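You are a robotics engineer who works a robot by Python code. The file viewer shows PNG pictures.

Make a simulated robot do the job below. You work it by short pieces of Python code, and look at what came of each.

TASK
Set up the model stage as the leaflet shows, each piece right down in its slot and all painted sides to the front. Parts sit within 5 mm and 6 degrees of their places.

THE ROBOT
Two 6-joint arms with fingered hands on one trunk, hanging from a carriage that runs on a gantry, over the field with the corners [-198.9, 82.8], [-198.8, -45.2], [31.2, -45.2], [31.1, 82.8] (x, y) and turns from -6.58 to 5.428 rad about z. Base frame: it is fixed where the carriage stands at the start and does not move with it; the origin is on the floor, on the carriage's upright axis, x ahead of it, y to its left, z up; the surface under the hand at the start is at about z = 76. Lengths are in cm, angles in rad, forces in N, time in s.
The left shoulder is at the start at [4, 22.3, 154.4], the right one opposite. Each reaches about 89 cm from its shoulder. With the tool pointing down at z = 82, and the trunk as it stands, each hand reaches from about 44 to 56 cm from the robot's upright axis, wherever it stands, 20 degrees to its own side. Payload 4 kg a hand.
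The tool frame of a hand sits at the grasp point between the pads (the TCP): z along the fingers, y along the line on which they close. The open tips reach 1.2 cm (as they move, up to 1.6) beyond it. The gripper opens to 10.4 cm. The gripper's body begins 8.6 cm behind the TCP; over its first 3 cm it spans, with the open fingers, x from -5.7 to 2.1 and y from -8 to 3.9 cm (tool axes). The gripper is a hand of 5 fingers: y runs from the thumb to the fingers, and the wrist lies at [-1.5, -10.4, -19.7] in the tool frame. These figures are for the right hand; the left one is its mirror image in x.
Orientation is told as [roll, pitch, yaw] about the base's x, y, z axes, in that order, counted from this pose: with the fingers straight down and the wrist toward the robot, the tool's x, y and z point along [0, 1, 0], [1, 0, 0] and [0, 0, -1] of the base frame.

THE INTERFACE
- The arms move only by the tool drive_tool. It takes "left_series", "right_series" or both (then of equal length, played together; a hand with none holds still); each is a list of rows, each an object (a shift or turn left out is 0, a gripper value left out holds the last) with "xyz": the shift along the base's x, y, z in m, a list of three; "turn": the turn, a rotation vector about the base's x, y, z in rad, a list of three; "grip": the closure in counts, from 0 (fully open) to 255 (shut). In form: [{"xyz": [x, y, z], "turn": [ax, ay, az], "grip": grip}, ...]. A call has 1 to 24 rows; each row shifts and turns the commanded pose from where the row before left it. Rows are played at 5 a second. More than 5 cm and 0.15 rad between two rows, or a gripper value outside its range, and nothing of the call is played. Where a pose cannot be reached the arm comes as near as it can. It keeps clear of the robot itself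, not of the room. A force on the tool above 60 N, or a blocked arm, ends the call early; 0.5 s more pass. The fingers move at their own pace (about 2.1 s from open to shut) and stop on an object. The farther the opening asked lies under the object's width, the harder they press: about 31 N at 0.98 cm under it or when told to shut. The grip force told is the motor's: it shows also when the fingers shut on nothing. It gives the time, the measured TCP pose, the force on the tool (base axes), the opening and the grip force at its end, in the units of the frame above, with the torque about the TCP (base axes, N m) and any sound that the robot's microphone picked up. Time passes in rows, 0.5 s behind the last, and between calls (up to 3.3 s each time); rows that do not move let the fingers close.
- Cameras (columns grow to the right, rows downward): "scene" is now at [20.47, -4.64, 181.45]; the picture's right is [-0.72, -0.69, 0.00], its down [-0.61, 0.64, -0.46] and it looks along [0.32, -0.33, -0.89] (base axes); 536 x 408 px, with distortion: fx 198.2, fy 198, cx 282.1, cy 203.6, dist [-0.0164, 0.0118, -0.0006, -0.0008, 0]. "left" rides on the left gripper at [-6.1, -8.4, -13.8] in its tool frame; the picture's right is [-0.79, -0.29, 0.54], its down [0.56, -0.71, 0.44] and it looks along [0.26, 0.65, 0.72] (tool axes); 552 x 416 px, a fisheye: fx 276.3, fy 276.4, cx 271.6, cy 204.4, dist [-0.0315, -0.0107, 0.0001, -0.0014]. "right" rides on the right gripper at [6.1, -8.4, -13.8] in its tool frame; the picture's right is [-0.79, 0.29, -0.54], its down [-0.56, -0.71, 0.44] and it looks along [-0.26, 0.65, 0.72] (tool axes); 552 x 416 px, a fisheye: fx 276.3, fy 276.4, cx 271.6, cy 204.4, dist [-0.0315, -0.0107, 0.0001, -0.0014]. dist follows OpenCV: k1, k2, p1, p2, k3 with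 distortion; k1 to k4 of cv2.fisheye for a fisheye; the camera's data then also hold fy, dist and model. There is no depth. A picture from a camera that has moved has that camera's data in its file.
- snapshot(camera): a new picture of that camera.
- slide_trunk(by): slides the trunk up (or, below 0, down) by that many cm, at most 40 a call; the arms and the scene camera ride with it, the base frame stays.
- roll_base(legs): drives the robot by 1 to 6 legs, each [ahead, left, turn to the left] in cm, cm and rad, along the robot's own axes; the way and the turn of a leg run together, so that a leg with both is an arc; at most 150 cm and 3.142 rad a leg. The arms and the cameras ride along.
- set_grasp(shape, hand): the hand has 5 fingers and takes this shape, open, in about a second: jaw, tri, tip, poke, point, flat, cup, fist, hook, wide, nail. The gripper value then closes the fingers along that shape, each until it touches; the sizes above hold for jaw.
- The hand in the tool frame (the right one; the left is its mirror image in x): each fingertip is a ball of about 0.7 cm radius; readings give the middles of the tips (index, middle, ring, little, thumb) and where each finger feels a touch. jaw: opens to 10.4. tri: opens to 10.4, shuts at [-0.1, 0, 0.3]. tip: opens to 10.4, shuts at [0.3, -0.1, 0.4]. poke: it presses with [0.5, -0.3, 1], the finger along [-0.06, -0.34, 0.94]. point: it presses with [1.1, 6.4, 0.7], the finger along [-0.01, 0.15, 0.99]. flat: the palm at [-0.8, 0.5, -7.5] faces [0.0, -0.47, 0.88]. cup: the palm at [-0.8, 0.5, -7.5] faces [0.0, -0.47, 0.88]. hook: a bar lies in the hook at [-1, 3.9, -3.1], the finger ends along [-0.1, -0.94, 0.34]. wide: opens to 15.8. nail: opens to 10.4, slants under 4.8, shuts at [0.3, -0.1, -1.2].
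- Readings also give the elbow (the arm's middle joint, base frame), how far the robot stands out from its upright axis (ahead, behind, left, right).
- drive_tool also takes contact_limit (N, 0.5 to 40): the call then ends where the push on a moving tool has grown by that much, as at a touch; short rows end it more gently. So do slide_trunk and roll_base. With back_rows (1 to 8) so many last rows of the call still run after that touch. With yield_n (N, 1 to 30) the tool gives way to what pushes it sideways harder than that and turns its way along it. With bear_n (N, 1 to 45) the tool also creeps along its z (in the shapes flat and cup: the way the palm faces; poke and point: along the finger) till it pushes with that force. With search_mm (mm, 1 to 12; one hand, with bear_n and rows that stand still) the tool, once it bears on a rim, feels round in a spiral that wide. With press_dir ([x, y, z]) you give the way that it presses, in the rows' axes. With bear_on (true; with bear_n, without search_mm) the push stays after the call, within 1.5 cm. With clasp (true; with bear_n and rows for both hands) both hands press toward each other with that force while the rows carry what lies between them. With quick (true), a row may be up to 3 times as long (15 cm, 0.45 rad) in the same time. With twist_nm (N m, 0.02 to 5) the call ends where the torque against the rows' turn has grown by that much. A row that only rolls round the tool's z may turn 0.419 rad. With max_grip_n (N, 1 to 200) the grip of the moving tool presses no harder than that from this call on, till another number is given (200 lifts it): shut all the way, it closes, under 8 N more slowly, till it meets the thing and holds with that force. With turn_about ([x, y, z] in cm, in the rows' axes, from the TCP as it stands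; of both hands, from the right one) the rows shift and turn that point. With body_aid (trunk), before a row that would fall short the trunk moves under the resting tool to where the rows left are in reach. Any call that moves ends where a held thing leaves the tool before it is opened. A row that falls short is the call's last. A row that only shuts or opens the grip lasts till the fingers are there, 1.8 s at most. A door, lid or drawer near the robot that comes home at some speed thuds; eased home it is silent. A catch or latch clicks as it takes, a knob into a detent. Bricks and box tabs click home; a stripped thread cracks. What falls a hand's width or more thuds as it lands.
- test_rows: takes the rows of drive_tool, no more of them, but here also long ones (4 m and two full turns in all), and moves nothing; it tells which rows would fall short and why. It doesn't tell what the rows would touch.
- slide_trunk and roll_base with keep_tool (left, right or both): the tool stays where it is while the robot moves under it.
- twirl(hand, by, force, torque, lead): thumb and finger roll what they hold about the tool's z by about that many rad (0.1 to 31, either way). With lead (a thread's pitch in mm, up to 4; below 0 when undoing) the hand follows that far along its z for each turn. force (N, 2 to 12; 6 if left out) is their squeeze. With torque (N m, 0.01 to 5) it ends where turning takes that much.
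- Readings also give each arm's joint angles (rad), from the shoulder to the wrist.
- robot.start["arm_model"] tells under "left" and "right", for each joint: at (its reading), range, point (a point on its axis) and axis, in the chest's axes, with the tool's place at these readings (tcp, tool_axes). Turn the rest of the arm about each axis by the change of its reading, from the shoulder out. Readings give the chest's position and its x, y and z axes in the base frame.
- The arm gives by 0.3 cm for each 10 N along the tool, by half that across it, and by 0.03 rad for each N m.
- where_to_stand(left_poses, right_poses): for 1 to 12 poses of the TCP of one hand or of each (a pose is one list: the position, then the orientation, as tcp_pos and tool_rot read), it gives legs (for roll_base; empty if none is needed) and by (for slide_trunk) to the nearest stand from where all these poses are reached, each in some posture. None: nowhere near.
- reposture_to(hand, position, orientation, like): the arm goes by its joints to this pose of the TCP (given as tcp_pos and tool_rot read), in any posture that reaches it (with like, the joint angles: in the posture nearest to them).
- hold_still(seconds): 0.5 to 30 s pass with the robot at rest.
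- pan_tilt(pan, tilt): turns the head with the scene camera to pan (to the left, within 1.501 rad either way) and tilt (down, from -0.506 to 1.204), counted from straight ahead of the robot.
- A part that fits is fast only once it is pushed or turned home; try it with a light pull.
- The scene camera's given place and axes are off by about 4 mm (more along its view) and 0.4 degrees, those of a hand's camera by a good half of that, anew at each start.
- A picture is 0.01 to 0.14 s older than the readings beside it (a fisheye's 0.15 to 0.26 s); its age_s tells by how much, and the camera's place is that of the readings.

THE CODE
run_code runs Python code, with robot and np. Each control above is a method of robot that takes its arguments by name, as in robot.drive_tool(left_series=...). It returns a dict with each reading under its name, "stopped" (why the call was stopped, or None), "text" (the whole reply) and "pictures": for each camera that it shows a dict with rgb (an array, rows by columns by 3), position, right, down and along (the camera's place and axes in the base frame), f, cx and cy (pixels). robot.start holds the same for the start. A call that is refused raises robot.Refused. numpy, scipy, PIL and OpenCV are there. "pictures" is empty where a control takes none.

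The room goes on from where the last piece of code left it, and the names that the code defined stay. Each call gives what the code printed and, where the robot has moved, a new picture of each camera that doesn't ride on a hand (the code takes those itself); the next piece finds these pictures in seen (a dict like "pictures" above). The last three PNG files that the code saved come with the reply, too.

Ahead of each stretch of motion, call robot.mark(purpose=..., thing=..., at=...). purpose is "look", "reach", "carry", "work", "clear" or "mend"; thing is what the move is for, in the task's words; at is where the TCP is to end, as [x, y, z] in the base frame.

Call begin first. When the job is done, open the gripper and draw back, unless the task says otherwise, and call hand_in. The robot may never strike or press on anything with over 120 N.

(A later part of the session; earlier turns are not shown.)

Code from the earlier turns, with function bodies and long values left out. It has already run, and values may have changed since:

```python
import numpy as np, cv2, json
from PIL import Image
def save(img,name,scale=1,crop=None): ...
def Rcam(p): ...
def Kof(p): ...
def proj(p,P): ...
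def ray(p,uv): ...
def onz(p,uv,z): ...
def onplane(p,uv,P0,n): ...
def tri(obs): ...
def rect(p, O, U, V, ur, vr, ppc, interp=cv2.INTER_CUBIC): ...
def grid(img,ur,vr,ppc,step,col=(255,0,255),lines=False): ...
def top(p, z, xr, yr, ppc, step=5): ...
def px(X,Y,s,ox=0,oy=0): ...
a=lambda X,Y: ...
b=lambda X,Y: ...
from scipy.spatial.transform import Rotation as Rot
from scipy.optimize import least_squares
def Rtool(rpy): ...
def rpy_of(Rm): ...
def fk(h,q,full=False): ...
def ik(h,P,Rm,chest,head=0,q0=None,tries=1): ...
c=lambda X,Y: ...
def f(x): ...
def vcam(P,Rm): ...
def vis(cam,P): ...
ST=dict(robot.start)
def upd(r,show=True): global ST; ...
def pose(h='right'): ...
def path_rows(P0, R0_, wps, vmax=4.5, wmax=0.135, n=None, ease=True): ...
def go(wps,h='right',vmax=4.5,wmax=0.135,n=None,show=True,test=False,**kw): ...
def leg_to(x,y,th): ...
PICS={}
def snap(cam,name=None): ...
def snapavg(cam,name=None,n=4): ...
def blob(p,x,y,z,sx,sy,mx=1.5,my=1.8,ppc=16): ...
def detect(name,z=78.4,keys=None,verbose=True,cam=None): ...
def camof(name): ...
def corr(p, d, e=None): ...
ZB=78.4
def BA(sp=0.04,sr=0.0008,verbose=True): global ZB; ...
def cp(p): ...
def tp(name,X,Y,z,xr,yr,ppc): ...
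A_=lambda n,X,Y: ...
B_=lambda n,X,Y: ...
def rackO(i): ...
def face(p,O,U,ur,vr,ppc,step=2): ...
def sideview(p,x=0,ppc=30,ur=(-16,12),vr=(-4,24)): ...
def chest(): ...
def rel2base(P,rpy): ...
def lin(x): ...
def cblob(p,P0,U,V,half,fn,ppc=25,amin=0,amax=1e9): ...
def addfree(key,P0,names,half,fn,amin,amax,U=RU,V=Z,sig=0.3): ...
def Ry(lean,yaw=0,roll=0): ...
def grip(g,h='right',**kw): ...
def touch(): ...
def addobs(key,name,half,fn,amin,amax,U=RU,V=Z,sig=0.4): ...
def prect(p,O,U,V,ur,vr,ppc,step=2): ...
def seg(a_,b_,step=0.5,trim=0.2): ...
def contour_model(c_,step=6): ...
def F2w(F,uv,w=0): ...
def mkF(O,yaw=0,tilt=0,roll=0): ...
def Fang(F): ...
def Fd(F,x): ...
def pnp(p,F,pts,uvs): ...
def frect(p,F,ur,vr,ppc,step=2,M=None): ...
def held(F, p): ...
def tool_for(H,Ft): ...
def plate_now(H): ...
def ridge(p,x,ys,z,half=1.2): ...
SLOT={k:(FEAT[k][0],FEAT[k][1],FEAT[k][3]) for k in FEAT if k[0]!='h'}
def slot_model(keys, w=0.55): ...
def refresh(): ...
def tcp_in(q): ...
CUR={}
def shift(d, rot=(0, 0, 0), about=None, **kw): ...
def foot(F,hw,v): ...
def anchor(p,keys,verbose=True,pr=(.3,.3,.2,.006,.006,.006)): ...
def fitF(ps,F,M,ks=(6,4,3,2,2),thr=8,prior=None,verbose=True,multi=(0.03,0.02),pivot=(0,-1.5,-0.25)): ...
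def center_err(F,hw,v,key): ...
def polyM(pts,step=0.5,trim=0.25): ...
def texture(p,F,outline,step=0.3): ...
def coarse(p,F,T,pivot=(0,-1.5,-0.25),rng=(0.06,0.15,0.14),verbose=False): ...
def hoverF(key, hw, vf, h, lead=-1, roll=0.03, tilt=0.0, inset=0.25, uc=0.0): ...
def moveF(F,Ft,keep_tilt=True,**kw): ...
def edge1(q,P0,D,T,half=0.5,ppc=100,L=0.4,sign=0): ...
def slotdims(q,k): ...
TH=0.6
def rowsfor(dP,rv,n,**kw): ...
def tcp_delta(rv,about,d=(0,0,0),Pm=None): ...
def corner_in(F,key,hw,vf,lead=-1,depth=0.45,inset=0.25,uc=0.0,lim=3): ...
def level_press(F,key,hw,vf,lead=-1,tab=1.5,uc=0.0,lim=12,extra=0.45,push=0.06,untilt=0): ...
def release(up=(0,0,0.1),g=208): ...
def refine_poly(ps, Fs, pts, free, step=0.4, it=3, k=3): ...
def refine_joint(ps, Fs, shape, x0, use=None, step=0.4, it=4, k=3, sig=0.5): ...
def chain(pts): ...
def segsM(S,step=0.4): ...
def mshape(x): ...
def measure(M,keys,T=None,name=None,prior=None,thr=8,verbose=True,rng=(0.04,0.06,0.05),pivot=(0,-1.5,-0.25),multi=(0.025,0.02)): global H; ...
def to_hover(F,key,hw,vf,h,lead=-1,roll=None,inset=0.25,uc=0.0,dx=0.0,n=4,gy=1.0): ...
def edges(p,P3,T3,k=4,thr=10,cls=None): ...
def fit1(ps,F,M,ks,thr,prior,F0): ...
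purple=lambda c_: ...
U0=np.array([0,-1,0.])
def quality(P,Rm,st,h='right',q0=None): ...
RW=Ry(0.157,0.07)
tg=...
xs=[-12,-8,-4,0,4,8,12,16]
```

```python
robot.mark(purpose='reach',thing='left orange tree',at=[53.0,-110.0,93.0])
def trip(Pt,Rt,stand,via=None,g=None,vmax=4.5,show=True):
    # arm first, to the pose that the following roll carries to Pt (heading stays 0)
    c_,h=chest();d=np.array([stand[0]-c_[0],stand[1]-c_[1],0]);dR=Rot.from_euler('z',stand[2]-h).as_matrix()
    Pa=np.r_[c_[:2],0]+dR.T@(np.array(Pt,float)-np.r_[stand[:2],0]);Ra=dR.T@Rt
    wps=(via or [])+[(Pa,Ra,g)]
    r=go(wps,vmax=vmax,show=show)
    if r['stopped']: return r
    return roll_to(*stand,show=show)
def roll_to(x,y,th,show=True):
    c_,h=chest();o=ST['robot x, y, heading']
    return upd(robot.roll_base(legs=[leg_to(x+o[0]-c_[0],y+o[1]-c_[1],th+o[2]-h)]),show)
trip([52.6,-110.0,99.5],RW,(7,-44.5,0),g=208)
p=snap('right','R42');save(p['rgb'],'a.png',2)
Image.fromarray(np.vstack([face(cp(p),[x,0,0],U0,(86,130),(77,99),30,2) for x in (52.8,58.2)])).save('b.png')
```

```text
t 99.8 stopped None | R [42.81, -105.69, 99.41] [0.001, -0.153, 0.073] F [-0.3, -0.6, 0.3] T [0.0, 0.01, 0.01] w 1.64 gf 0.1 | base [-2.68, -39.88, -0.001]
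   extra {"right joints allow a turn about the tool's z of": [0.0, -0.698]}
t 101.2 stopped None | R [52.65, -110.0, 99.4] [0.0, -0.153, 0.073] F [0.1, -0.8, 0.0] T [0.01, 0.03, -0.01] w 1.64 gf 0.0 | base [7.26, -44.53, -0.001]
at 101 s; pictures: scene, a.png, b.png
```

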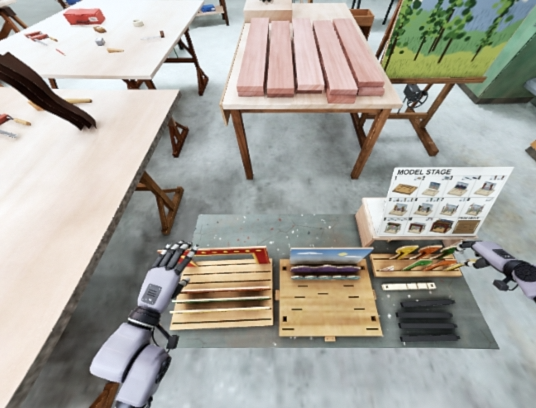

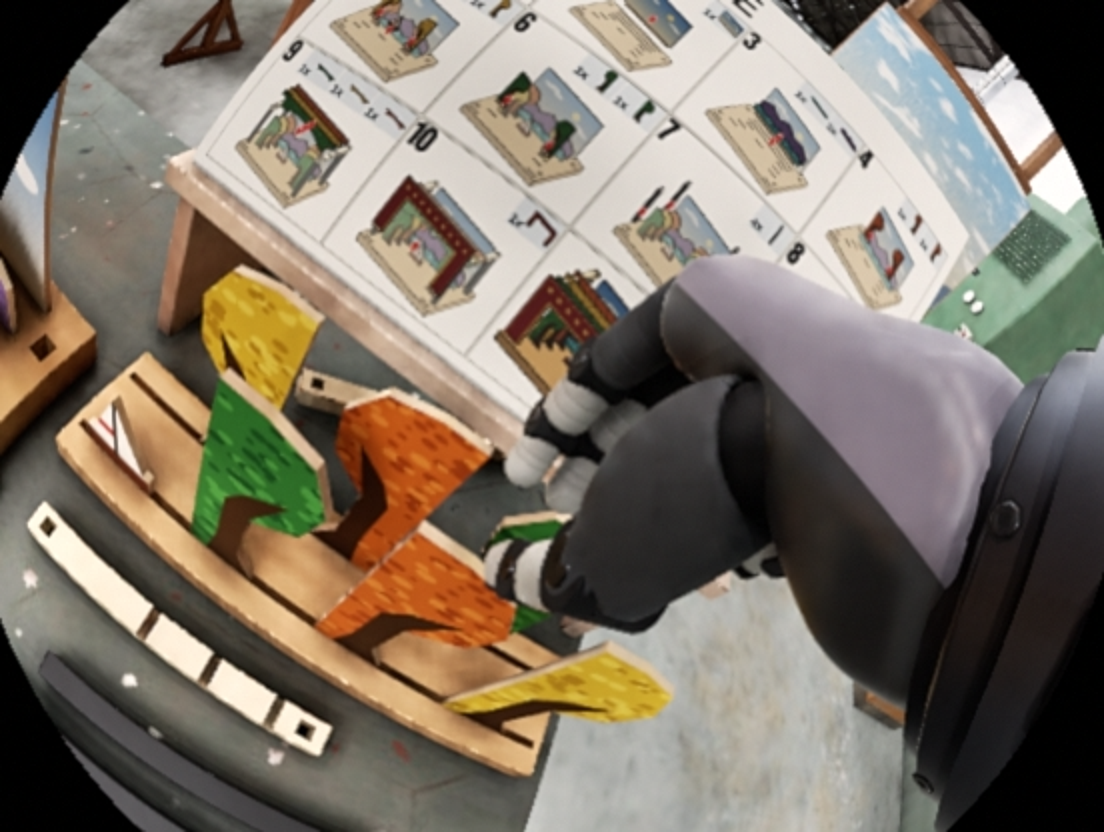

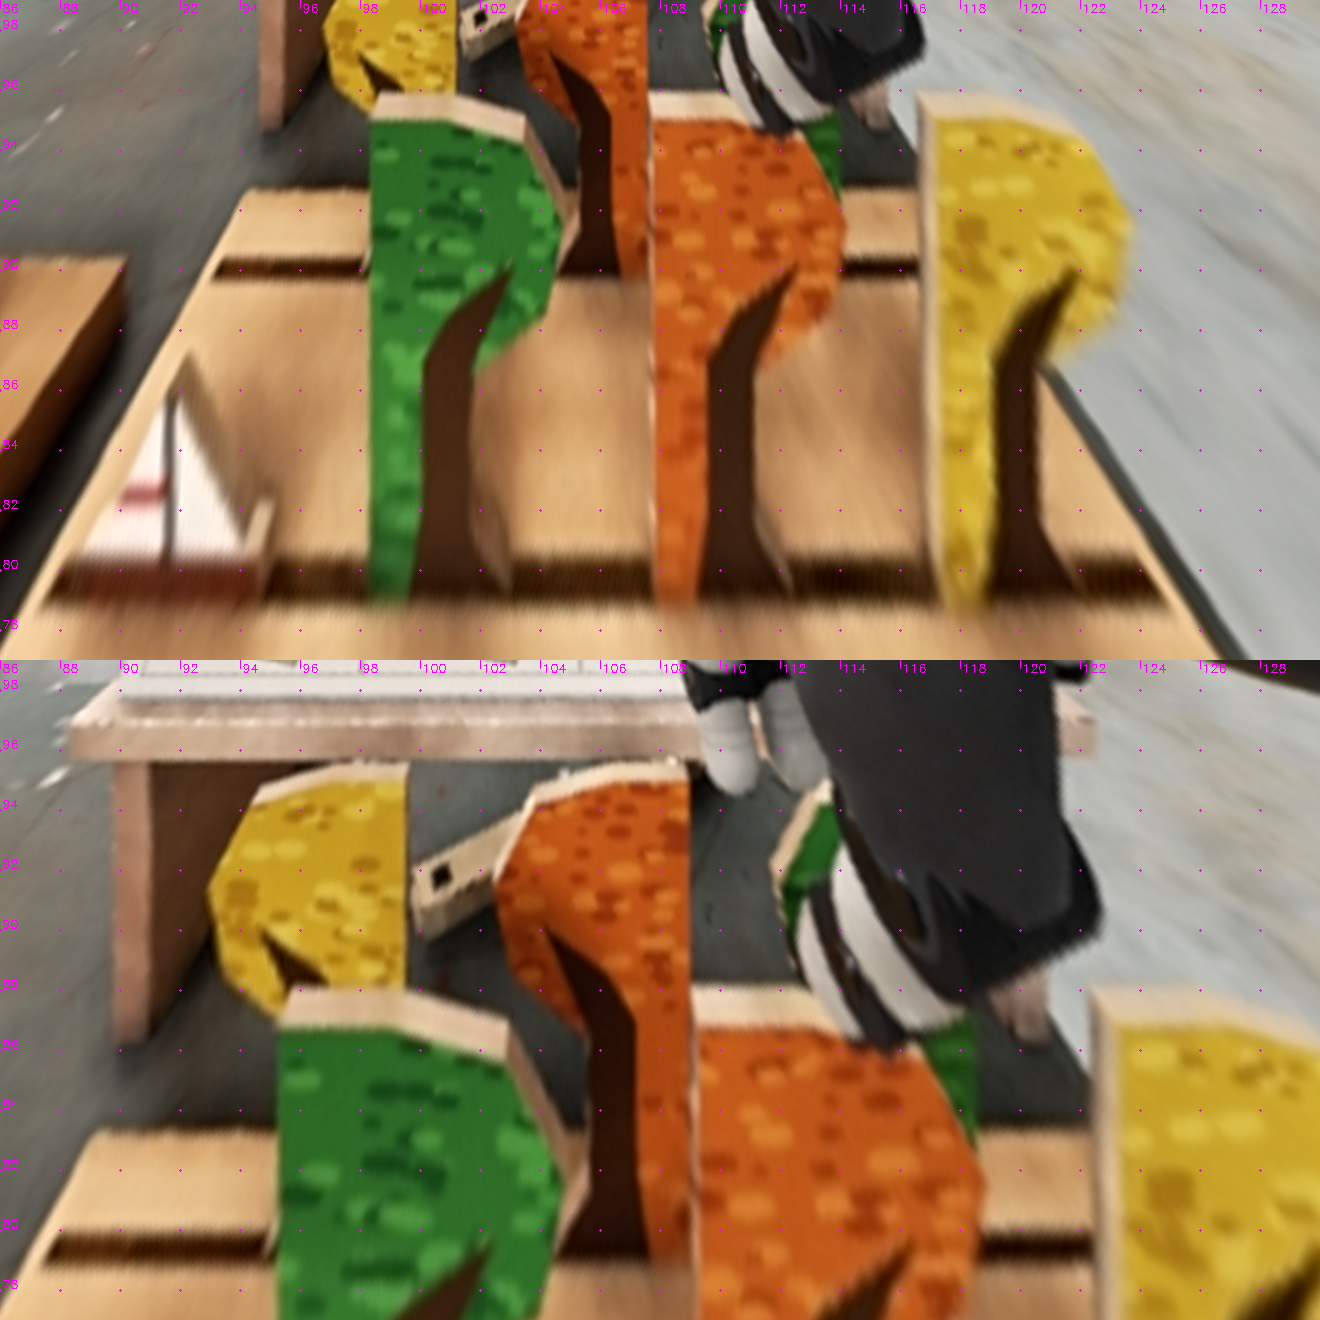

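```python
UO=2.4
def wpts(x,s=1):
    o=[(0,-16),(0,0),(x[0],0),(x[1],x[2]),(x[3],x[4]),(x[5],x[6]),(x[7],x[8]),(x[9],x[10]),(x[11],-16)]
    t=[(x[12],-16),(x[13],x[14]),(x[15],x[16]),(x[17],x[18]),(x[19],x[20]),(x[7],x[8])]
    f=lambda L:[(s*(u-UO),v) for u,v in L]
    return f(o),f(t)
def wshape(x,s=1,bottom=True):
    o,t=wpts(x,s);return chain(o)+chain(t)+([(o[-1],o[0])] if bottom else [])
xw=np.array([2.6,5.1,-0.7,6.45,-3.6,5.85,-6.6,3.45,-8.4,3.35,-13.6,4.55,1.45,1.8,-8.2,2.8,-6.4,4.8,-4.8,3.9,-7.0])
q=cp('R42');pr=np.array([.6,.5,.08,.02,.03,.02])
CLS=None
FW={}
for k,x,y,s in [('gL',53.15,-98.3,1),('oL',53.15,-107.8,1),('yL',53.15,-117.3,1),('oR',58.5,-109.0,-1),('yR',58.5,-99.5,-1)]:
    M=segsM(wshape(xw,s,False),0.3)
    if s<0: M=M[M[:,1]>-7]
    FW[k]=fitF(q,mkF([x,y-s*UO,94.4]),M,ks=(3,2,2),prior=pr,multi=None)
Image.fromarray(np.hstack([frect(q,FW[k],(-5,6),(-18,2),36,1,M=segsM(wshape(xw,1,False),0.3)) for k in('gL','oL','yL')])).save('b.png')
```

```text
fit n 166 of 167 score 100 med 0.24 O [  52.75 -100.73   95.06] yaw,tilt,roll [-0.0097, 0.0091, 0.0057]
fit n 160 of 167 score 74 med 0.39 O [  53.15 -110.1    94.47] yaw,tilt,roll [-0.035, -0.0109, -0.0185]
fit n 166 of 167 score 75 med 0.36 O [  52.01 -118.15   96.28] yaw,tilt,roll [-0.0125, 0.0245, -0.0647]
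fit n 74 of 74 score 62 med 0.11 O [  57.85 -106.48   95.29] yaw,tilt,roll [0.0104, 0.0268, -0.0093]
fit n 74 of 74 score 57 med 0.13 O [ 58.02 -97.12  95.11] yaw,tilt,roll [0.0342, 0.0215, 0.0051]
at 101 s; pictures: b.png
```

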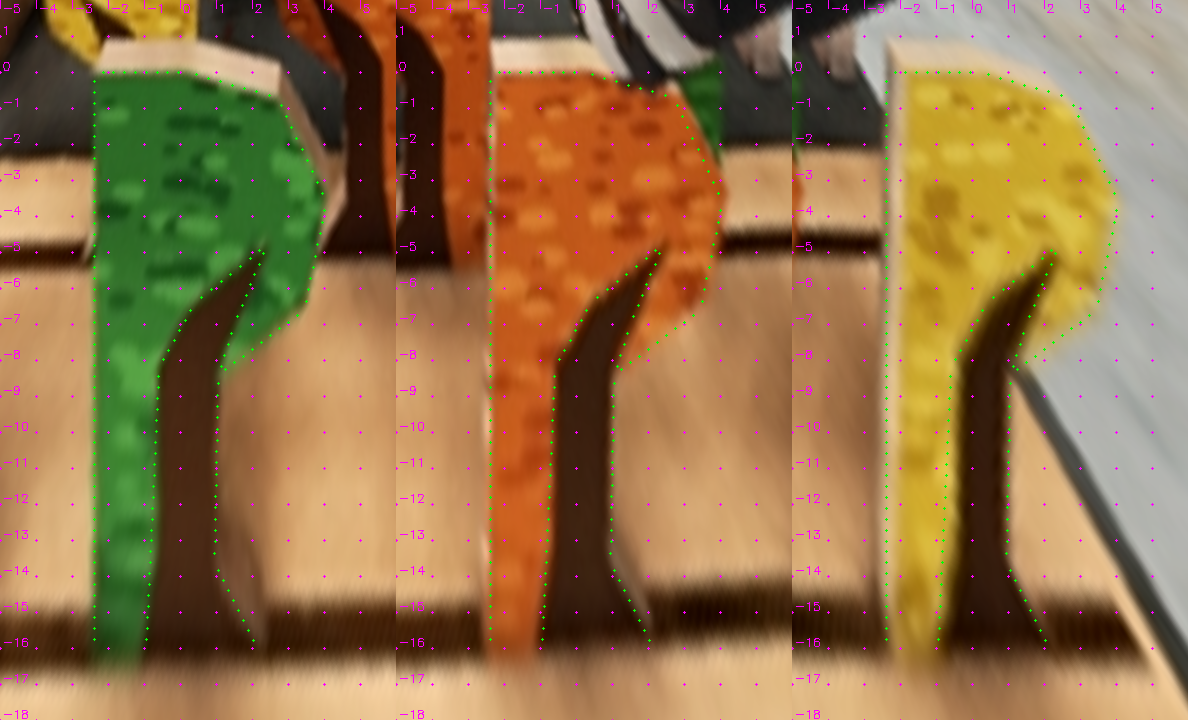

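```python
def pick(G,Rg=None,up=2.6,gopen=208,force=25):
    P,Rm=pose();G=np.array(G,float)
    if np.linalg.norm(P-G)>up+0.8: 
        r=go([(G+[0,0,up],Rg,gopen)],vmax=3,show=False)
        if r['stopped']: return r
    r=go([(G,Rg)],vmax=1.2,contact_limit=4)
    if r['stopped']: return r
    return grip(255,max_grip_n=force)
r=pick([53.35,-110.05,92.9])
if not r['stopped']:
    robot.mark(purpose='carry',thing='left orange tree',at=[46.3,-53,94.2])
    P,Rm=pose()
    go([(P+[0,0,3],),(P+[-1.5,0,5.5],),(P+[-7,4,6.5],)],vmax=2.5)
    p=snap('right','R43');save(p['rgb'],'a.png',2)
    P,Rm=pose();F=mkF(P+[-0.3,0,1.55],0.01)
    Image.fromarray(frect(cp(p),F,(-6,7),(-20,2),40,1,M=segsM(wshape(xw),0.3))).save('b.png')
```

```text
t 103.6 stopped None | R [53.32, -110.11, 93.04] [0.0, -0.153, 0.073] F [0.9, 0.3, 0.3] T [0.01, 0.03, 0.02] w 1.64 gf 0.0 | base [7.31, -44.55, -0.001]
   extra {"right joints allow a turn about the tool's z of": [2.443, -0.349]}
t 104.7 stopped None | R [53.29, -110.11, 93.02] [-0.001, -0.151, 0.072] F [-0.1, -0.2, -1.0] T [0.02, 0.02, -0.02] w 0.01 gf 24.8 | base [7.31, -44.55, -0.001]
   extra {'left_mean force': [-0.13, 0.18, -0.11], 'right_mean force': [0.09, 0.21, 0.47], 'right_touch': [[0.65, 0.5, 0.24], [-0.95, 0.41, 0.3], None, None, [-0.08, -0.27, 0.31]], "right joints allow a turn about the tool's z of": [2.443, -0.349]}
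t 106.6 stopped None | R [46.85, -106.69, 99.46] [-0.002, -0.154, 0.072] F [-0.4, 0.2, -0.3] T [0.04, -0.03, 0.01] w 0.01 gf 25.1 | base [7.31, -44.54, -0.001]
   extra {'right_touch': [[0.69, 0.43, 0.25], [-0.98, 0.43, 0.4], None, None, [-0.14, -0.17, 0.3]], 'right hand out of reach, approached as far as the arm can': "row 7 (row 7: the arm can't take that pose from this posture; short by 0.8 cm and 0.0 rad)", "right joints allow a turn about the tool's z of": [0.0, 0.0]}
at 107 s; pictures: scene, a.png, b.png
```

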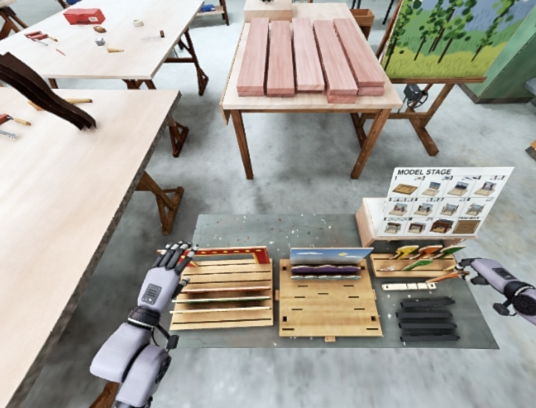

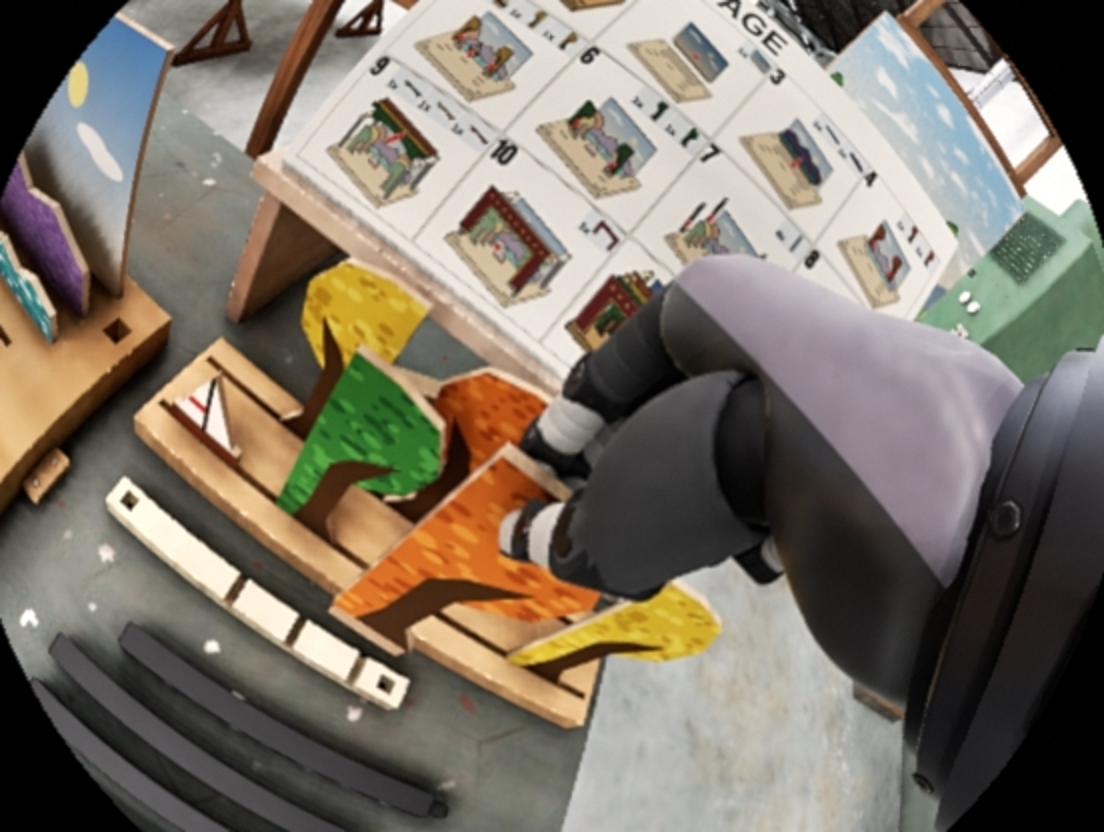

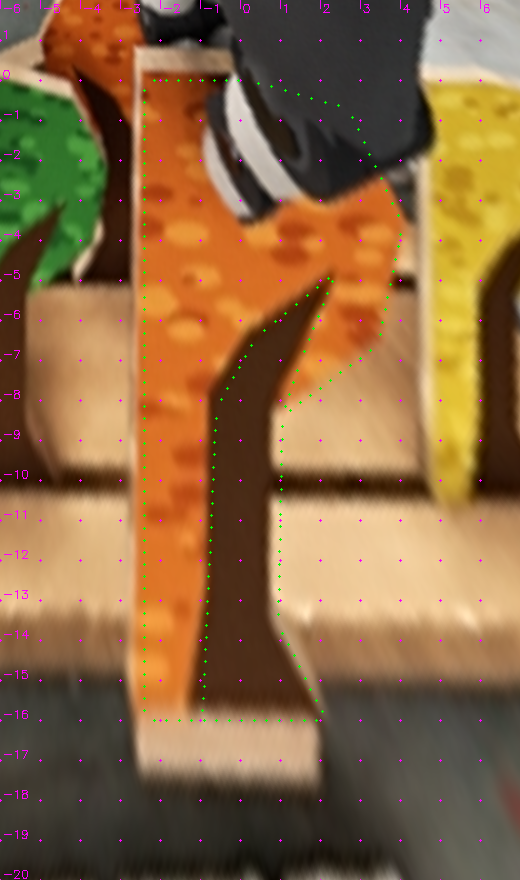

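```python
def c_orange(c_): return (c_[...,0]>1.5*c_[...,1])&(c_[...,2]<0.33*c_[...,0])&(c_[...,0]>95)
def c_yellow(c_): return (c_[...,0]<1.5*c_[...,1])&(c_[...,0]>0.95*c_[...,1])&(c_[...,2]<0.42*c_[...,1])&(c_[...,0]>90)
def c_green(c_): return (c_[...,1]>1.25*c_[...,0])&(c_[...,1]>1.25*c_[...,2])
def c_dark(c_): return (c_[...,0]<95)&(c_[...,0]>1.25*c_[...,1])
CCOL={'o':c_orange,'y':c_yellow,'g':c_green}
def edgesM(p,F,M,k,thr):
    P3=F2w(F,M);T3=M[:,2:3]*F[1][:,0]+M[:,3:4]*F[1][:,1]
    if M.shape[1]<5 or not isinstance(CLS,(list,tuple)): return edges(p,P3,T3,k,thr,CLS if callable(CLS) else None)
    e=np.zeros((len(M),2));n=e.copy();ok=np.zeros(len(M),bool)
    for j,c_ in enumerate(CLS):
        i=M[:,4]==j
        if i.any(): e[i],n[i],ok[i]=edges(p,P3[i],T3[i],k,thr,c_)
    return e,n,ok
def rob(r,hard):
    a_=abs(r)+1e-9
    return r*np.sqrt(np.log1p(a_**2))/a_ if hard else r*np.sqrt(2*(np.sqrt(1+a_**2)-1))/a_
PIN=None   # (point, normal, sigma): the board's middle plane passes there
def fit1(ps,F,M,ks,thr,prior,F0):
    for i,k in enumerate(ks):
        E=[edgesM(p,F,M,k,thr) for p in ps];ne=sum(e[2].sum() for e in E)
        if ne<8: return F,0,9,0
        def raw(G_): return np.concatenate([((proj(p,F2w(G_,M[ok]))-e[ok])*n[ok]).sum(1) for p,(e,n,ok) in zip(ps,E) if ok.any()])
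        def f(x):
            G_=Fd(F,x);r=[rob(raw(G_)/0.3,k<2.5)]
            if prior is not None:
                pv=F0[2] if len(F0)>2 else np.zeros(3)
                r.append(np.r_[(G_[0]+G_[1]@pv)-(F0[0]+F0[1]@pv),Rot.from_matrix(G_[1]@F0[1].T).as_rotvec()]/prior)
            if PIN is not None: r.append([((PIN[0]-G_[0])@G_[1][:,2]+TH/2)/PIN[1]])
            return np.concatenate(r)
        r=least_squares(f,np.zeros(6),x_scale=[1,1,1,.05,.05,.05],max_nfev=15);F=Fd(F,r.x)
    res=abs(raw(F))
    return F,np.exp(-(res/0.4)**2).sum()-0.5*(r.fun[ne:]**2).sum(),np.median(res),len(res)
def wsegs(x,s=1):
    o,t=wpts(x,s);S=chain(o)+chain(t)+[(o[0],t[0]),(t[0],o[-1])]
    cl=[0]*6+[1,1]+[0]*5+[0,1];return S,cl
def wingM(x,s=1,step=0.25):
    S,cl=wsegs(x,s);return np.vstack([np.c_[m,np.full(len(m),c_)] for m,c_ in ((seg(a_,b_,step,0.2),c_) for (a_,b_),c_ in zip(S,cl))])
def refine2(items,segfn,x0,it=4,sig=0.4,step=0.25):
    # items: dicts with p,F,cls,s,use(optional function of model rows),prior
    global CLS
    x=np.array(x0,float)
    for i_ in range(it):
        D=[]
        for o in items:
            S,cl=segfn(x,o['s']);S=np.array(S,float);ns=[max(2,int(np.linalg.norm(s[1]-s[0])/step)) for s in S]
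            si=np.repeat(np.arange(len(S)),ns);t=np.concatenate([(np.arange(n)+.5)/n*0.9+0.05 for n in ns])[:,None]
            T=S[:,1]-S[:,0];T=(T/np.linalg.norm(T,axis=1)[:,None])[si]
            M=np.c_[S[si,0]*(1-t)+S[si,1]*t,T,np.array(cl)[si]];CLS=o['cls']
            e,n,ok=edgesM(o['p'],o['F'],M,4 if i_<2 else 2,8)
            if 'use' in o: ok&=o['use'](M)
            D.append((si,t,e,n,ok));o.setdefault('F0',o['F'])
        def f(d):
            r=[(x+d[:len(x)]-x0)/sig]
            for j,(o,(si,t,e,n,ok)) in enumerate(zip(items,D)):
                S=np.array(segfn(x+d[:len(x)],o['s'])[0],float);m=S[si,0]*(1-t)+S[si,1]*t
                G_=Fd(o['F'],d[len(x)+6*j:len(x)+6*j+6])
                r+=[rob(((proj(o['p'],F2w(G_,m[ok]))-e[ok])*n[ok]).sum(1)/0.3,i_>1),np.r_[G_[0]-o['F0'][0],Rot.from_matrix(G_[1]@o['F0'][1].T).as_rotvec()]/o['prior']]
            return np.concatenate(r)
        r=least_squares(f,np.zeros(len(x)+6*len(items)),max_nfev=20);d=r.x
        for j,o in enumerate(items): o['F']=Fd(o['F'],d[len(x)+6*j:len(x)+6*j+6])
        x=x+d[:len(x)]
    print('shape',x.round(2).tolist(),'med',round(float(np.median(abs(r.fun)))*.3,2))
    for o,dd in zip(items,D): print('  n',dd[4].sum(),o['F'][0],Fang(o['F']).round(3).tolist())
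    return x
pr=np.array([.5,.5,.15,.01,.02,.015]);P,Rm=pose()
items=[dict(p=cp('R43'),F=mkF(P+[-0.2,0.2,1.55],0.01),cls=[c_orange,c_dark],s=1,prior=np.array([.3,.3,.3,.03,.05,.05]))]
for k,x,y,s in [('gL',53.15,-98.3,1),('oL',53.15,-107.8,1),('yL',53.15,-117.3,1),('oR',58.5,-109.0,-1),('yR',58.5,-99.5,-1)]:
    items.append(dict(p=cp('R42'),F=mkF([x,y-s*UO,94.45]),cls=[CCOL[k[0]],c_dark],s=s,prior=pr,use=(lambda M:M[:,1]>-15.5) if s>0 else (lambda M:M[:,1]>-7)))
xw=refine2(items,wsegs,xw)
F=items[0]['F'];H=held(F,PICS['R43']);print(H[0],'mid-plane from pinch',((P+Rm@[0,0.13,0.3])-F[0])@F[1][:,2]+0.3)
Image.fromarray(frect(cp('R43'),F,(-6,7),(-20,2),40,1,M=wingM(xw))).save('b.png')
```

```text
shape [2.52, 5.29, -0.83, 6.69, -3.57, 6.06, -6.52, 3.39, -8.56, 3.36, -13.61, 4.74, 1.67, 1.8, -8.03, 2.75, -6.48, 5.05, -4.78, 4.05, -6.97] med 0.1
  n 187 [  46.78 -106.69  100.96] [-0.005, -0.009, 0.013]
  n 204 [  53.21 -100.48   94.39] [-0.002, -0.015, -0.009]
  n 199 [  53.19 -110.29   94.47] [0.01, -0.016, 0.0]
  n 189 [  53.18 -120.     94.5 ] [0.008, -0.013, -0.002]
  n 98 [  58.61 -106.67   94.55] [0.0, -0.013, 0.0]
  n 93 [ 58.5  -96.99  94.65] [0.005, -0.009, -0.002]
[ 0.    0.16 -1.49] mid-plane from pinch 0.03841540818728428
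at 107 s; pictures: b.png
```

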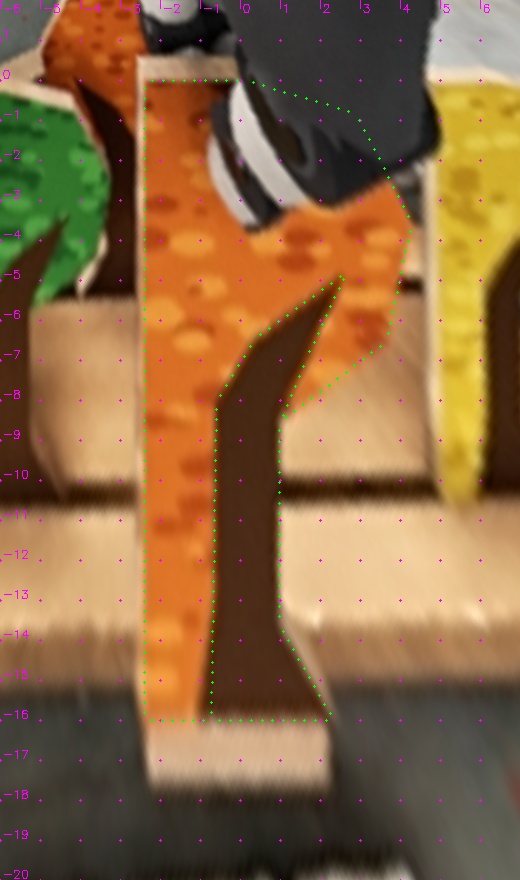

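```python
def wsegs(x,s=1):
    o,t=wpts(x,s);t=[(s*(1.45-UO),-16),(s*(1.72-UO),-13.3)]+t[1:];S=chain(o)+chain(t)+[(o[0],t[0]),(t[0],o[-1])]
    cl=[0]*6+[1,1]+[0]*6+[0,1];return S,cl
MWL=wingM(xw,1);MWR=wingM(xw,-1);VW=-17.55;HWW=2.18
CLS=[c_orange,c_dark]
def pinch_y():
    t=ST.get('right_touch');return 0.08
PRW=np.array([.15,.15,.15,.05,.08,.05])
roll_to(-3,-30,0)
Ft=hoverF('oL',HWW,VW,0.7,roll=0.04,inset=0.12)
P,Rm=tool_for(H,Ft);P0,_=pose();print(P,rpy_of(Rm))
wp=[([42.5,-78,99],),(P+[-0.7,-2.5,2.5],Rm),(P,Rm)]
go(wp,test=True,vmax=4)
go(wp,vmax=4)
KA=['oR','yL','yR','gL','gR','boat','hBL','hFL','pL']
F=measure(MWL,['yL','gL','boat','oR','hBL'],None,'R44',prior=PRW);c_,e=center_err(F,HWW,VW,'oL');print(H[0])
save(CUR['p']['rgb'],'a.png',2)
Image.fromarray(np.hstack([frect(CUR['q'],F,(-6,7),(-20,2),36,1,M=MWL),top(CUR['q'],ZB,(34,56),(-66,-42),36,1)])).save('b.png')
```

```text
t 108.5 stopped None | R [36.59, -92.21, 99.55] [0.0, -0.151, 0.071] F [0.8, -0.1, -0.9] T [-0.04, 0.03, 0.01] w 0.01 gf 24.8 | base [-3.34, -30.22, 0.002]
   extra {'right_touch': [[0.74, 0.57, 0.33], [-0.97, 0.23, 0.27], None, None, [-0.02, -0.22, 0.44]]}
[ 46.08 -52.48  96.4 ] [-0.06 -0.16  0.09]
12 every row is in reach
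right fingertips at the last pose, as now bent (base frame): [[47.1, -51.7, 96.0], [47.1, -53.3, 96.1], [44.9, -54.8, 102.9], [44.7, -56.4, 103.4], [45.6, -52.5, 95.9]]
t 111.5 stopped None | R [46.0, -52.53, 96.31] [-0.056, -0.159, 0.084] F [-0.3, 0.5, 0.1] T [-0.02, -0.01, 0.02] w 0.01 gf 24.4 | base [-3.36, -30.18, 0.002]
   extra {'right_touch': [[0.72, 0.46, 0.32], [-0.94, 0.26, 0.3], None, None, [0.03, -0.28, 0.33]], "right joints allow a turn about the tool's z of": [0.0, -1.92]}
anchor n 110 med 0.06 shift [0.08 0.2  0.12] mrad [-2.7 -0.  -3.1]
fit n 186 of 223 score 145 med 0.1 O [ 46.01 -52.46  97.73] yaw,tilt,roll [-0.0464, 0.0427, -0.0566]
foot [[47.12, -51.33, 80.11], [46.91, -55.68, 80.36]] err x L/R [0.83 0.62] y -0.52 z [0.54 0.79]
[-0.13  0.14 -1.27]
at 112 s; pictures: scene, a.png, b.png
```

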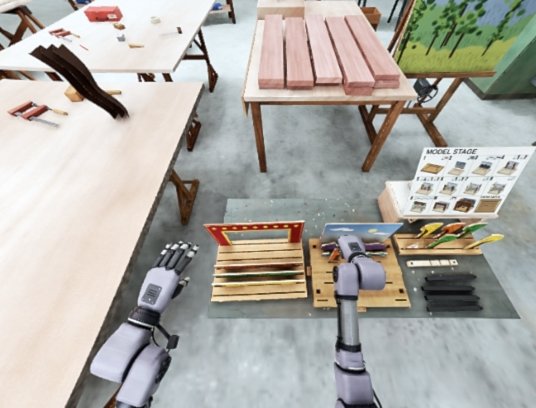

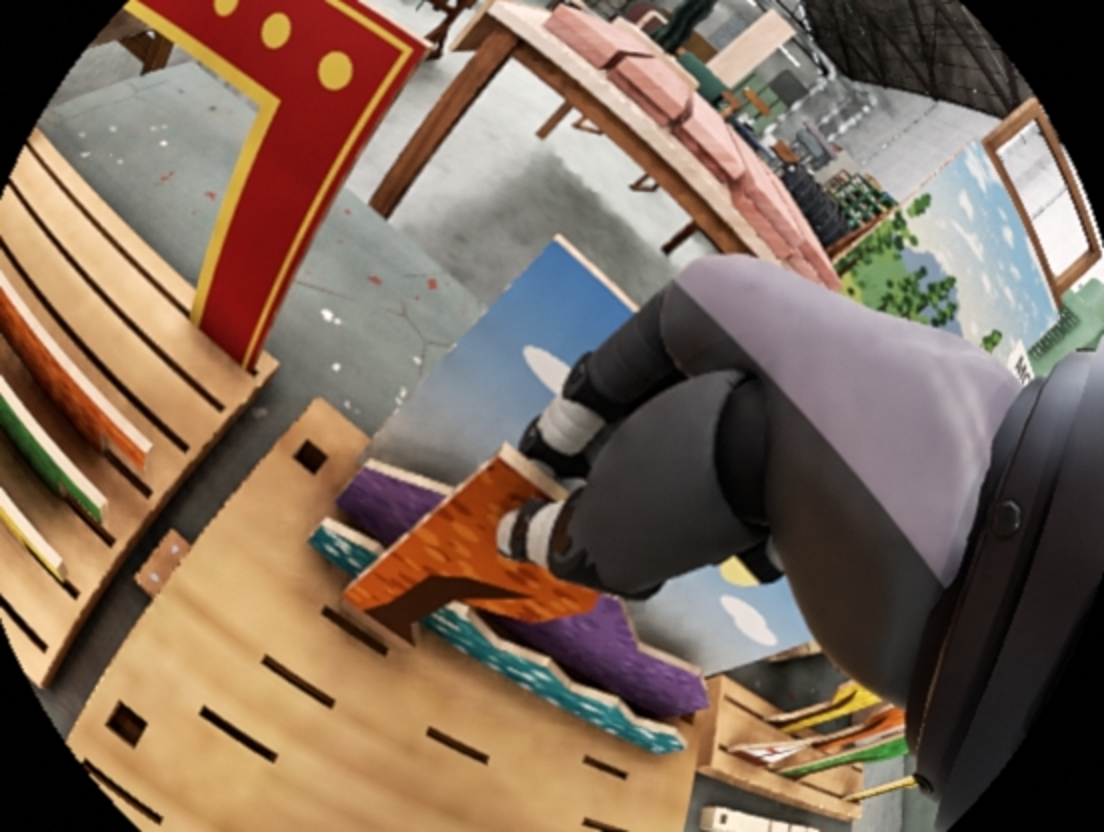

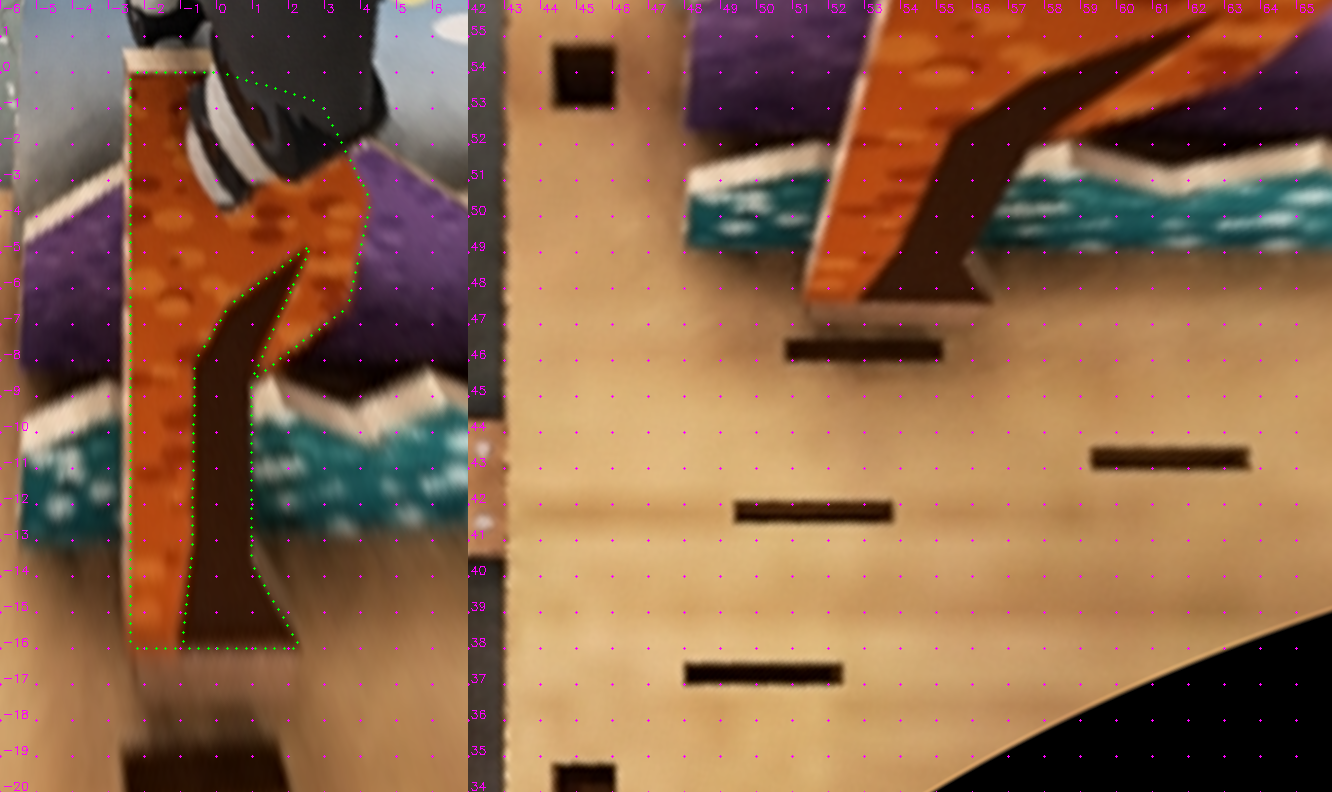

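```python
def pinchk(F):
    t=ST['right_touch'];t=np.array([x for x in t if x is not None]);m=(t[:-1].mean(0)+t[-1])/2
    C=CUR['P']+CUR['R']@m;l=F[1].T@(C-F[0]);print('pinch in board',l,'mid-plane off',round(l[2]+TH/2,2))
pinchk(F)
robot.mark(purpose='work',thing='left orange tree into its slot',at=[46.3,-53,94.2])
def to_hover2(F,key,hw,vf,h,lead=-1,roll=0.03,tilt=0.0,inset=0.1,dx=0.0,n=4,gt=1.0,uc=0.0):
    s_=SLOT[key];c_=F2w(F,(uc+lead*hw,vf),-TH/2)[0];a_=Fang(F)
    rv=np.array([0 if roll is None else lead*roll-a_[2],0 if tilt is None else (a_[1]-tilt)*gt,-a_[0]])
    d=np.array([s_[0]+dx-c_[0],s_[1]-lead*(hw-inset)-c_[1],ZB+h-c_[2]])
    return upd(robot.drive_tool(right_series=rowsfor(tcp_delta(rv,c_,d),rv,n)))
to_hover2(F,'oL',HWW,VW,0.35,roll=0.04,tilt=0.01)
KL=['yL','gL','boat','oR','hBL','hFL']
F=measure(MWL,KL,None,'R45',prior=PRW);c_,e=center_err(F,HWW,VW,'oL');pinchk(F)
Image.fromarray(top(CUR['q'],ZB,(42,52),(-60,-46),60,1)).save('b.png')
```

```text
pinch in board [-0.11 -1.59 -0.08] mid-plane off 0.22
t 112.7 stopped None | R [45.91, -52.3, 96.02] [-0.045, -0.131, 0.134] F [0.4, -0.6, -0.1] T [0.0, -0.06, -0.02] w 0.01 gf 24.7 | base [-3.36, -30.18, 0.002]
   extra {'right_touch': [[0.69, 0.47, 0.29], [-1.01, 0.32, 0.32], None, None, [-0.1, -0.23, 0.34]], "right joints allow a turn about the tool's z of": [0.175, -1.92]}
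anchor n 124 med 0.08 shift [0.04 0.3  0.06] mrad [ 1.8  2.6 -6.2]
fit n 181 of 223 score 150 med 0.1 O [ 45.9  -52.29  97.41] yaw,tilt,roll [-0.0077, 0.0145, -0.0421]
foot [[46.46, -50.85, 79.79], [46.43, -55.21, 79.98]] err x L/R [0.17 0.14] y -0.04 z [0.22 0.41]
pinch in board [-0.19 -1.67 -0.11] mid-plane off 0.19
at 113 s; pictures: scene, b.png
```

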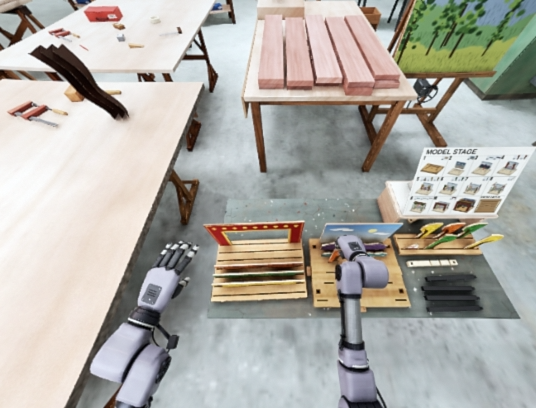

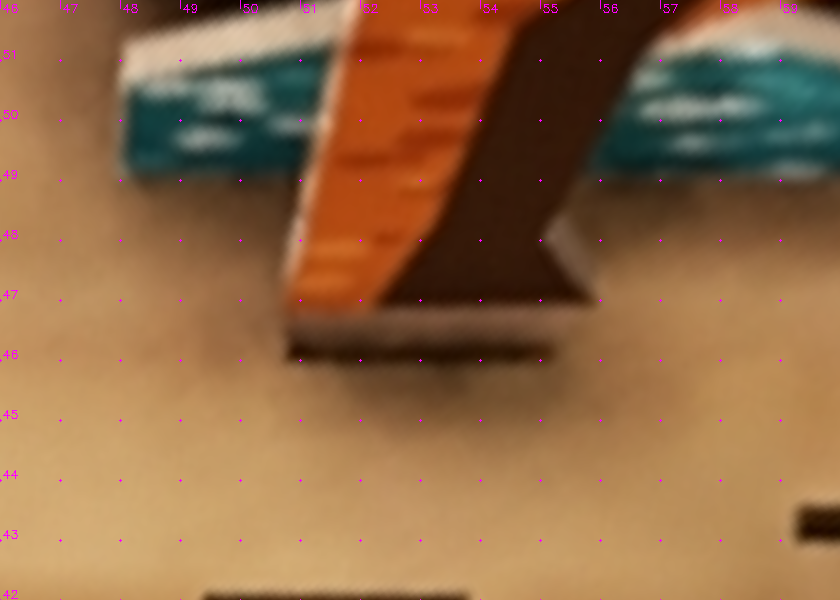

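```python
def ray_in(F,key,vf,down,uc=0.0,dx=0.0,dy=0.02,lim=2.5,n0=2):
    s_=SLOT[key];c_=F2w(F,(uc,vf),0)[0];o=CUR['q']['position'];d=(c_-o)/(o[2]-c_[2]);hit=c_+d*(c_[2]-ZB)
    lat=np.array([s_[0]-TH/2+dx-hit[0],s_[1]+dy-hit[1],0]);print('hit',hit,'lat',lat,'h',round(c_[2]-ZB,2))
    rows=rowsfor(lat,[0,0,-Fang(F)[0]*0.7],n0)+rowsfor(d*down,[0,0,0],int(np.ceil(down/0.16)))
    return upd(robot.drive_tool(right_series=rows,contact_limit=lim))
ray_in(F,'oL',VW,1.1)
F=measure(MWL,KL,None,'R46',prior=PRW);c_,e=center_err(F,HWW,VW,'oL');pinchk(F)
Image.fromarray(top(CUR['q'],ZB,(42,52),(-60,-46),60,1)).save('b.png')
```

```text
hit [ 46.27 -53.09  79.57] lat [-0.28  0.13  0.  ] h 0.31
t 114.9 stopped None | R [46.06, -52.38, 95.01] [-0.042, -0.132, 0.132] F [-0.3, 0.5, -0.6] T [0.02, 0.02, -0.04] w 0.01 gf 25.1 | base [-3.36, -30.18, 0.002]
   extra {'right_touch': [[0.74, 0.5, 0.33], [-1.01, 0.25, 0.28], None, None, [-0.12, -0.19, 0.33]], "right joints allow a turn about the tool's z of": [0.175, -1.92]}
anchor n 124 med 0.08 shift [0.08 0.03 0.19] mrad [-3.1  2.7 -2.2]
fit n 174 of 223 score 145 med 0.1 O [ 46.01 -52.43  96.41] yaw,tilt,roll [0.0022, 0.0074, -0.0406]
foot [[46.43, -50.97, 78.79], [46.44, -55.33, 78.96]] err x L/R [0.14 0.15] y -0.16 z [-0.78 -0.6 ]
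pinch in board [ 0.04 -1.53 -0.23] mid-plane off 0.07
at 115 s; pictures: scene, b.png
```

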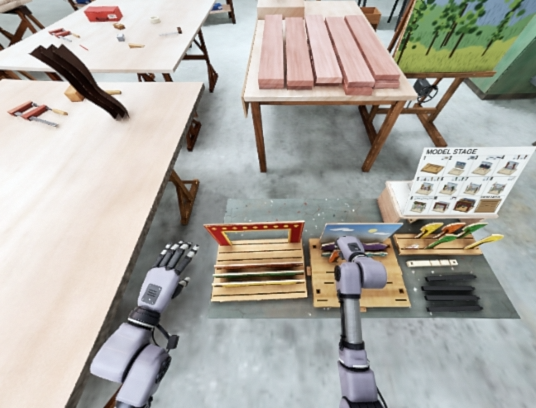

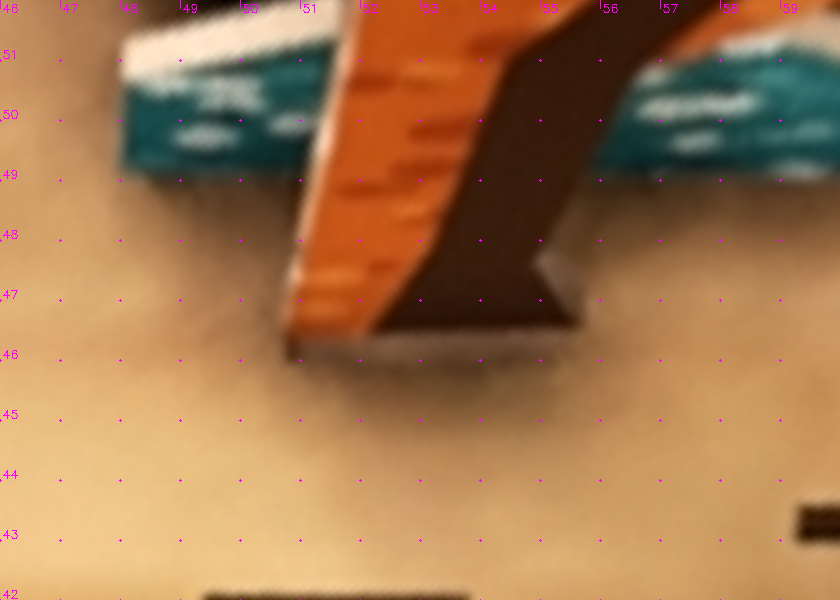

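```python
def press_home(F,vf,rem,lim=8,uc=0.0,extra=0.4,d=(0,0)):
    c_=F2w(F,(uc,vf),-TH/2)[0];a_=Fang(F);rv=np.array([-a_[2],0,0])
    rows=rowsfor(tcp_delta(rv,c_,[a_[1]*abs(vf)*0.9+d[0],d[1],-0.25]),rv,3)+rowsfor([0,0,-(rem-0.25+extra)],[0,0,0],int(np.ceil((rem-0.25+extra)/0.22)))
    return upd(robot.drive_tool(right_series=rows,contact_limit=lim))
press_home(F,VW,1.3,d=(-0.1,0.08))
F=measure(MWL,KL,None,'R47',prior=PRW);c_,e=center_err(F,HWW,VW,'oL');pinchk(F)
Image.fromarray(top(CUR['q'],ZB,(42,52),(-60,-46),60,1)).save('b.png')
```

```text
t 117.5 stopped stopped in row 10 (right hand): the force on the tool changed by as much as was asked; the commanded pose now lies on the row's line, as far along as the tool got | R [46.17, -52.99, 93.81] [-0.001, -0.137, 0.126] F [0.1, -0.7, 2.2] T [0.01, 0.03, -0.02] w 0.01 gf 25.0 | base [-3.36, -30.18, 0.002]
   extra {'right_touch': [[0.77, 0.54, 0.28], [-0.98, 0.31, 0.31], None, None, [-0.14, -0.22, 0.36]], "right joints allow a turn about the tool's z of": [0.349, -2.094], 'stopped in row 10 (right hand)': "the force on the tool changed by as much as was asked; the commanded pose now lies on the row's line, as far along as the tool got"}
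anchor n 124 med 0.05 shift [0.05 0.12 0.13] mrad [-1.9  1.8 -2.6]
fit n 165 of 223 score 133 med 0.11 O [ 46.1  -53.06  95.27] yaw,tilt,roll [0.0046, 0.0002, -0.0024]
foot [[46.4, -50.92, 77.71], [46.42, -55.29, 77.72]] err x L/R [0.11 0.13] y -0.12 z [-1.86 -1.85]
pinch in board [-0.04 -1.66 -0.24] mid-plane off 0.06
at 118 s; pictures: scene, b.png
```

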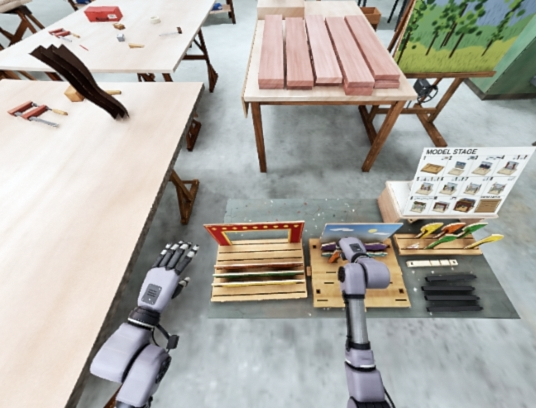

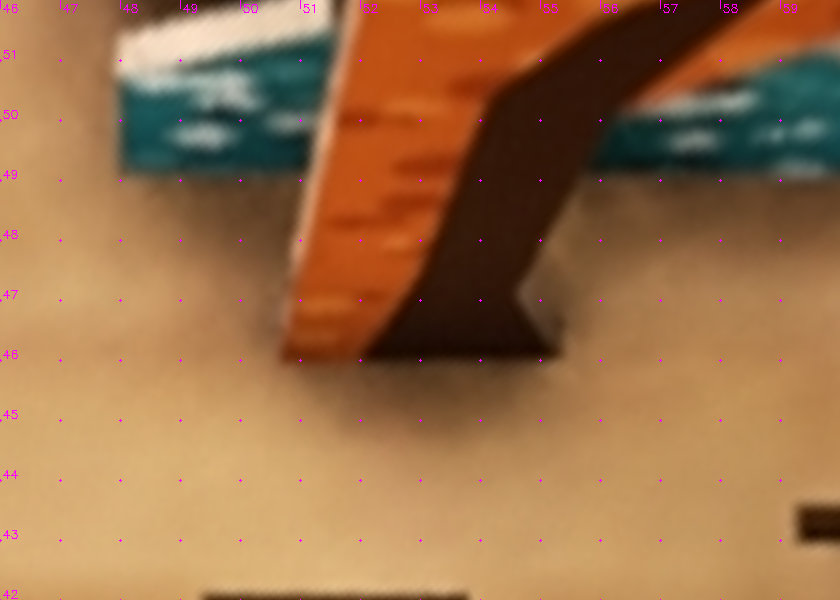

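```python
SC=0.99
def wM(s):
    M=wingM(xw,s);M[:,:2]*=SC;M[:,0]+=s*0.05;return M
MWL=wM(1);MWR=wM(-1);VW=-17.34
def clear_up(dz=4.0,g=208):
    P,Rm=pose();rows=[{'xyz':[0,0,0.001],'grip':g},{},{}]+rowsfor([0,0,dz],[0,0,0],2)
    return upd(robot.drive_tool(right_series=rows),False)
def locate_wing(k,x,y,name=None):
    global CLS
    s=1 if k[1]=='L' else -1;CLS=[CCOL[k[0]],c_dark];p=snap('right',name);M=MWL if s>0 else MWR
    M=M[M[:,1]>(-15.3 if s>0 else -7)]
    return fitF(cp(p),mkF([x,y,94.3]),M,ks=(5,3,2,2),prior=np.array([.5,.5,.15,.015,.025,.02]),multi=None,pivot=(0,0,0))
robot.mark(purpose='clear',thing='left orange tree',at=[46,-53,98])
clear_up()
robot.mark(purpose='reach',thing='right orange tree',at=[58.7,-106.5,92.9])
P,Rm=pose()
trip([58.3,-106.5,98.5],Ry(0.14,0.09),(8,-44.5,0),via=[(P+[0,-4,1.8],)],g=208)
Fo=locate_wing('oR',58.4,-106.6,'R48');save(PICS['R48']['rgb'],'a.png',2)
```

```text
t 121.5 stopped None | R [47.16, -91.86, 98.36] [0.009, -0.139, 0.087] F [0.4, 0.1, 0.5] T [-0.02, 0.0, -0.01] w 1.99 gf 0.1 | base [-3.37, -30.18, 0.002]
   extra {"right joints allow a turn about the tool's z of": [2.618, -0.524]}
t 123.5 stopped None | R [58.52, -106.39, 98.27] [0.007, -0.139, 0.087] F [0.3, 0.1, 1.7] T [0.0, 0.03, 0.0] w 1.99 gf 0.1 | base [8.05, -44.75, 0.002]
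fit n 80 of 93 score 71 med 0.08 O [  58.2  -106.7    94.53] yaw,tilt,roll [0.0023, -0.0172, 0.001]
at 123 s; pictures: scene, a.png
```

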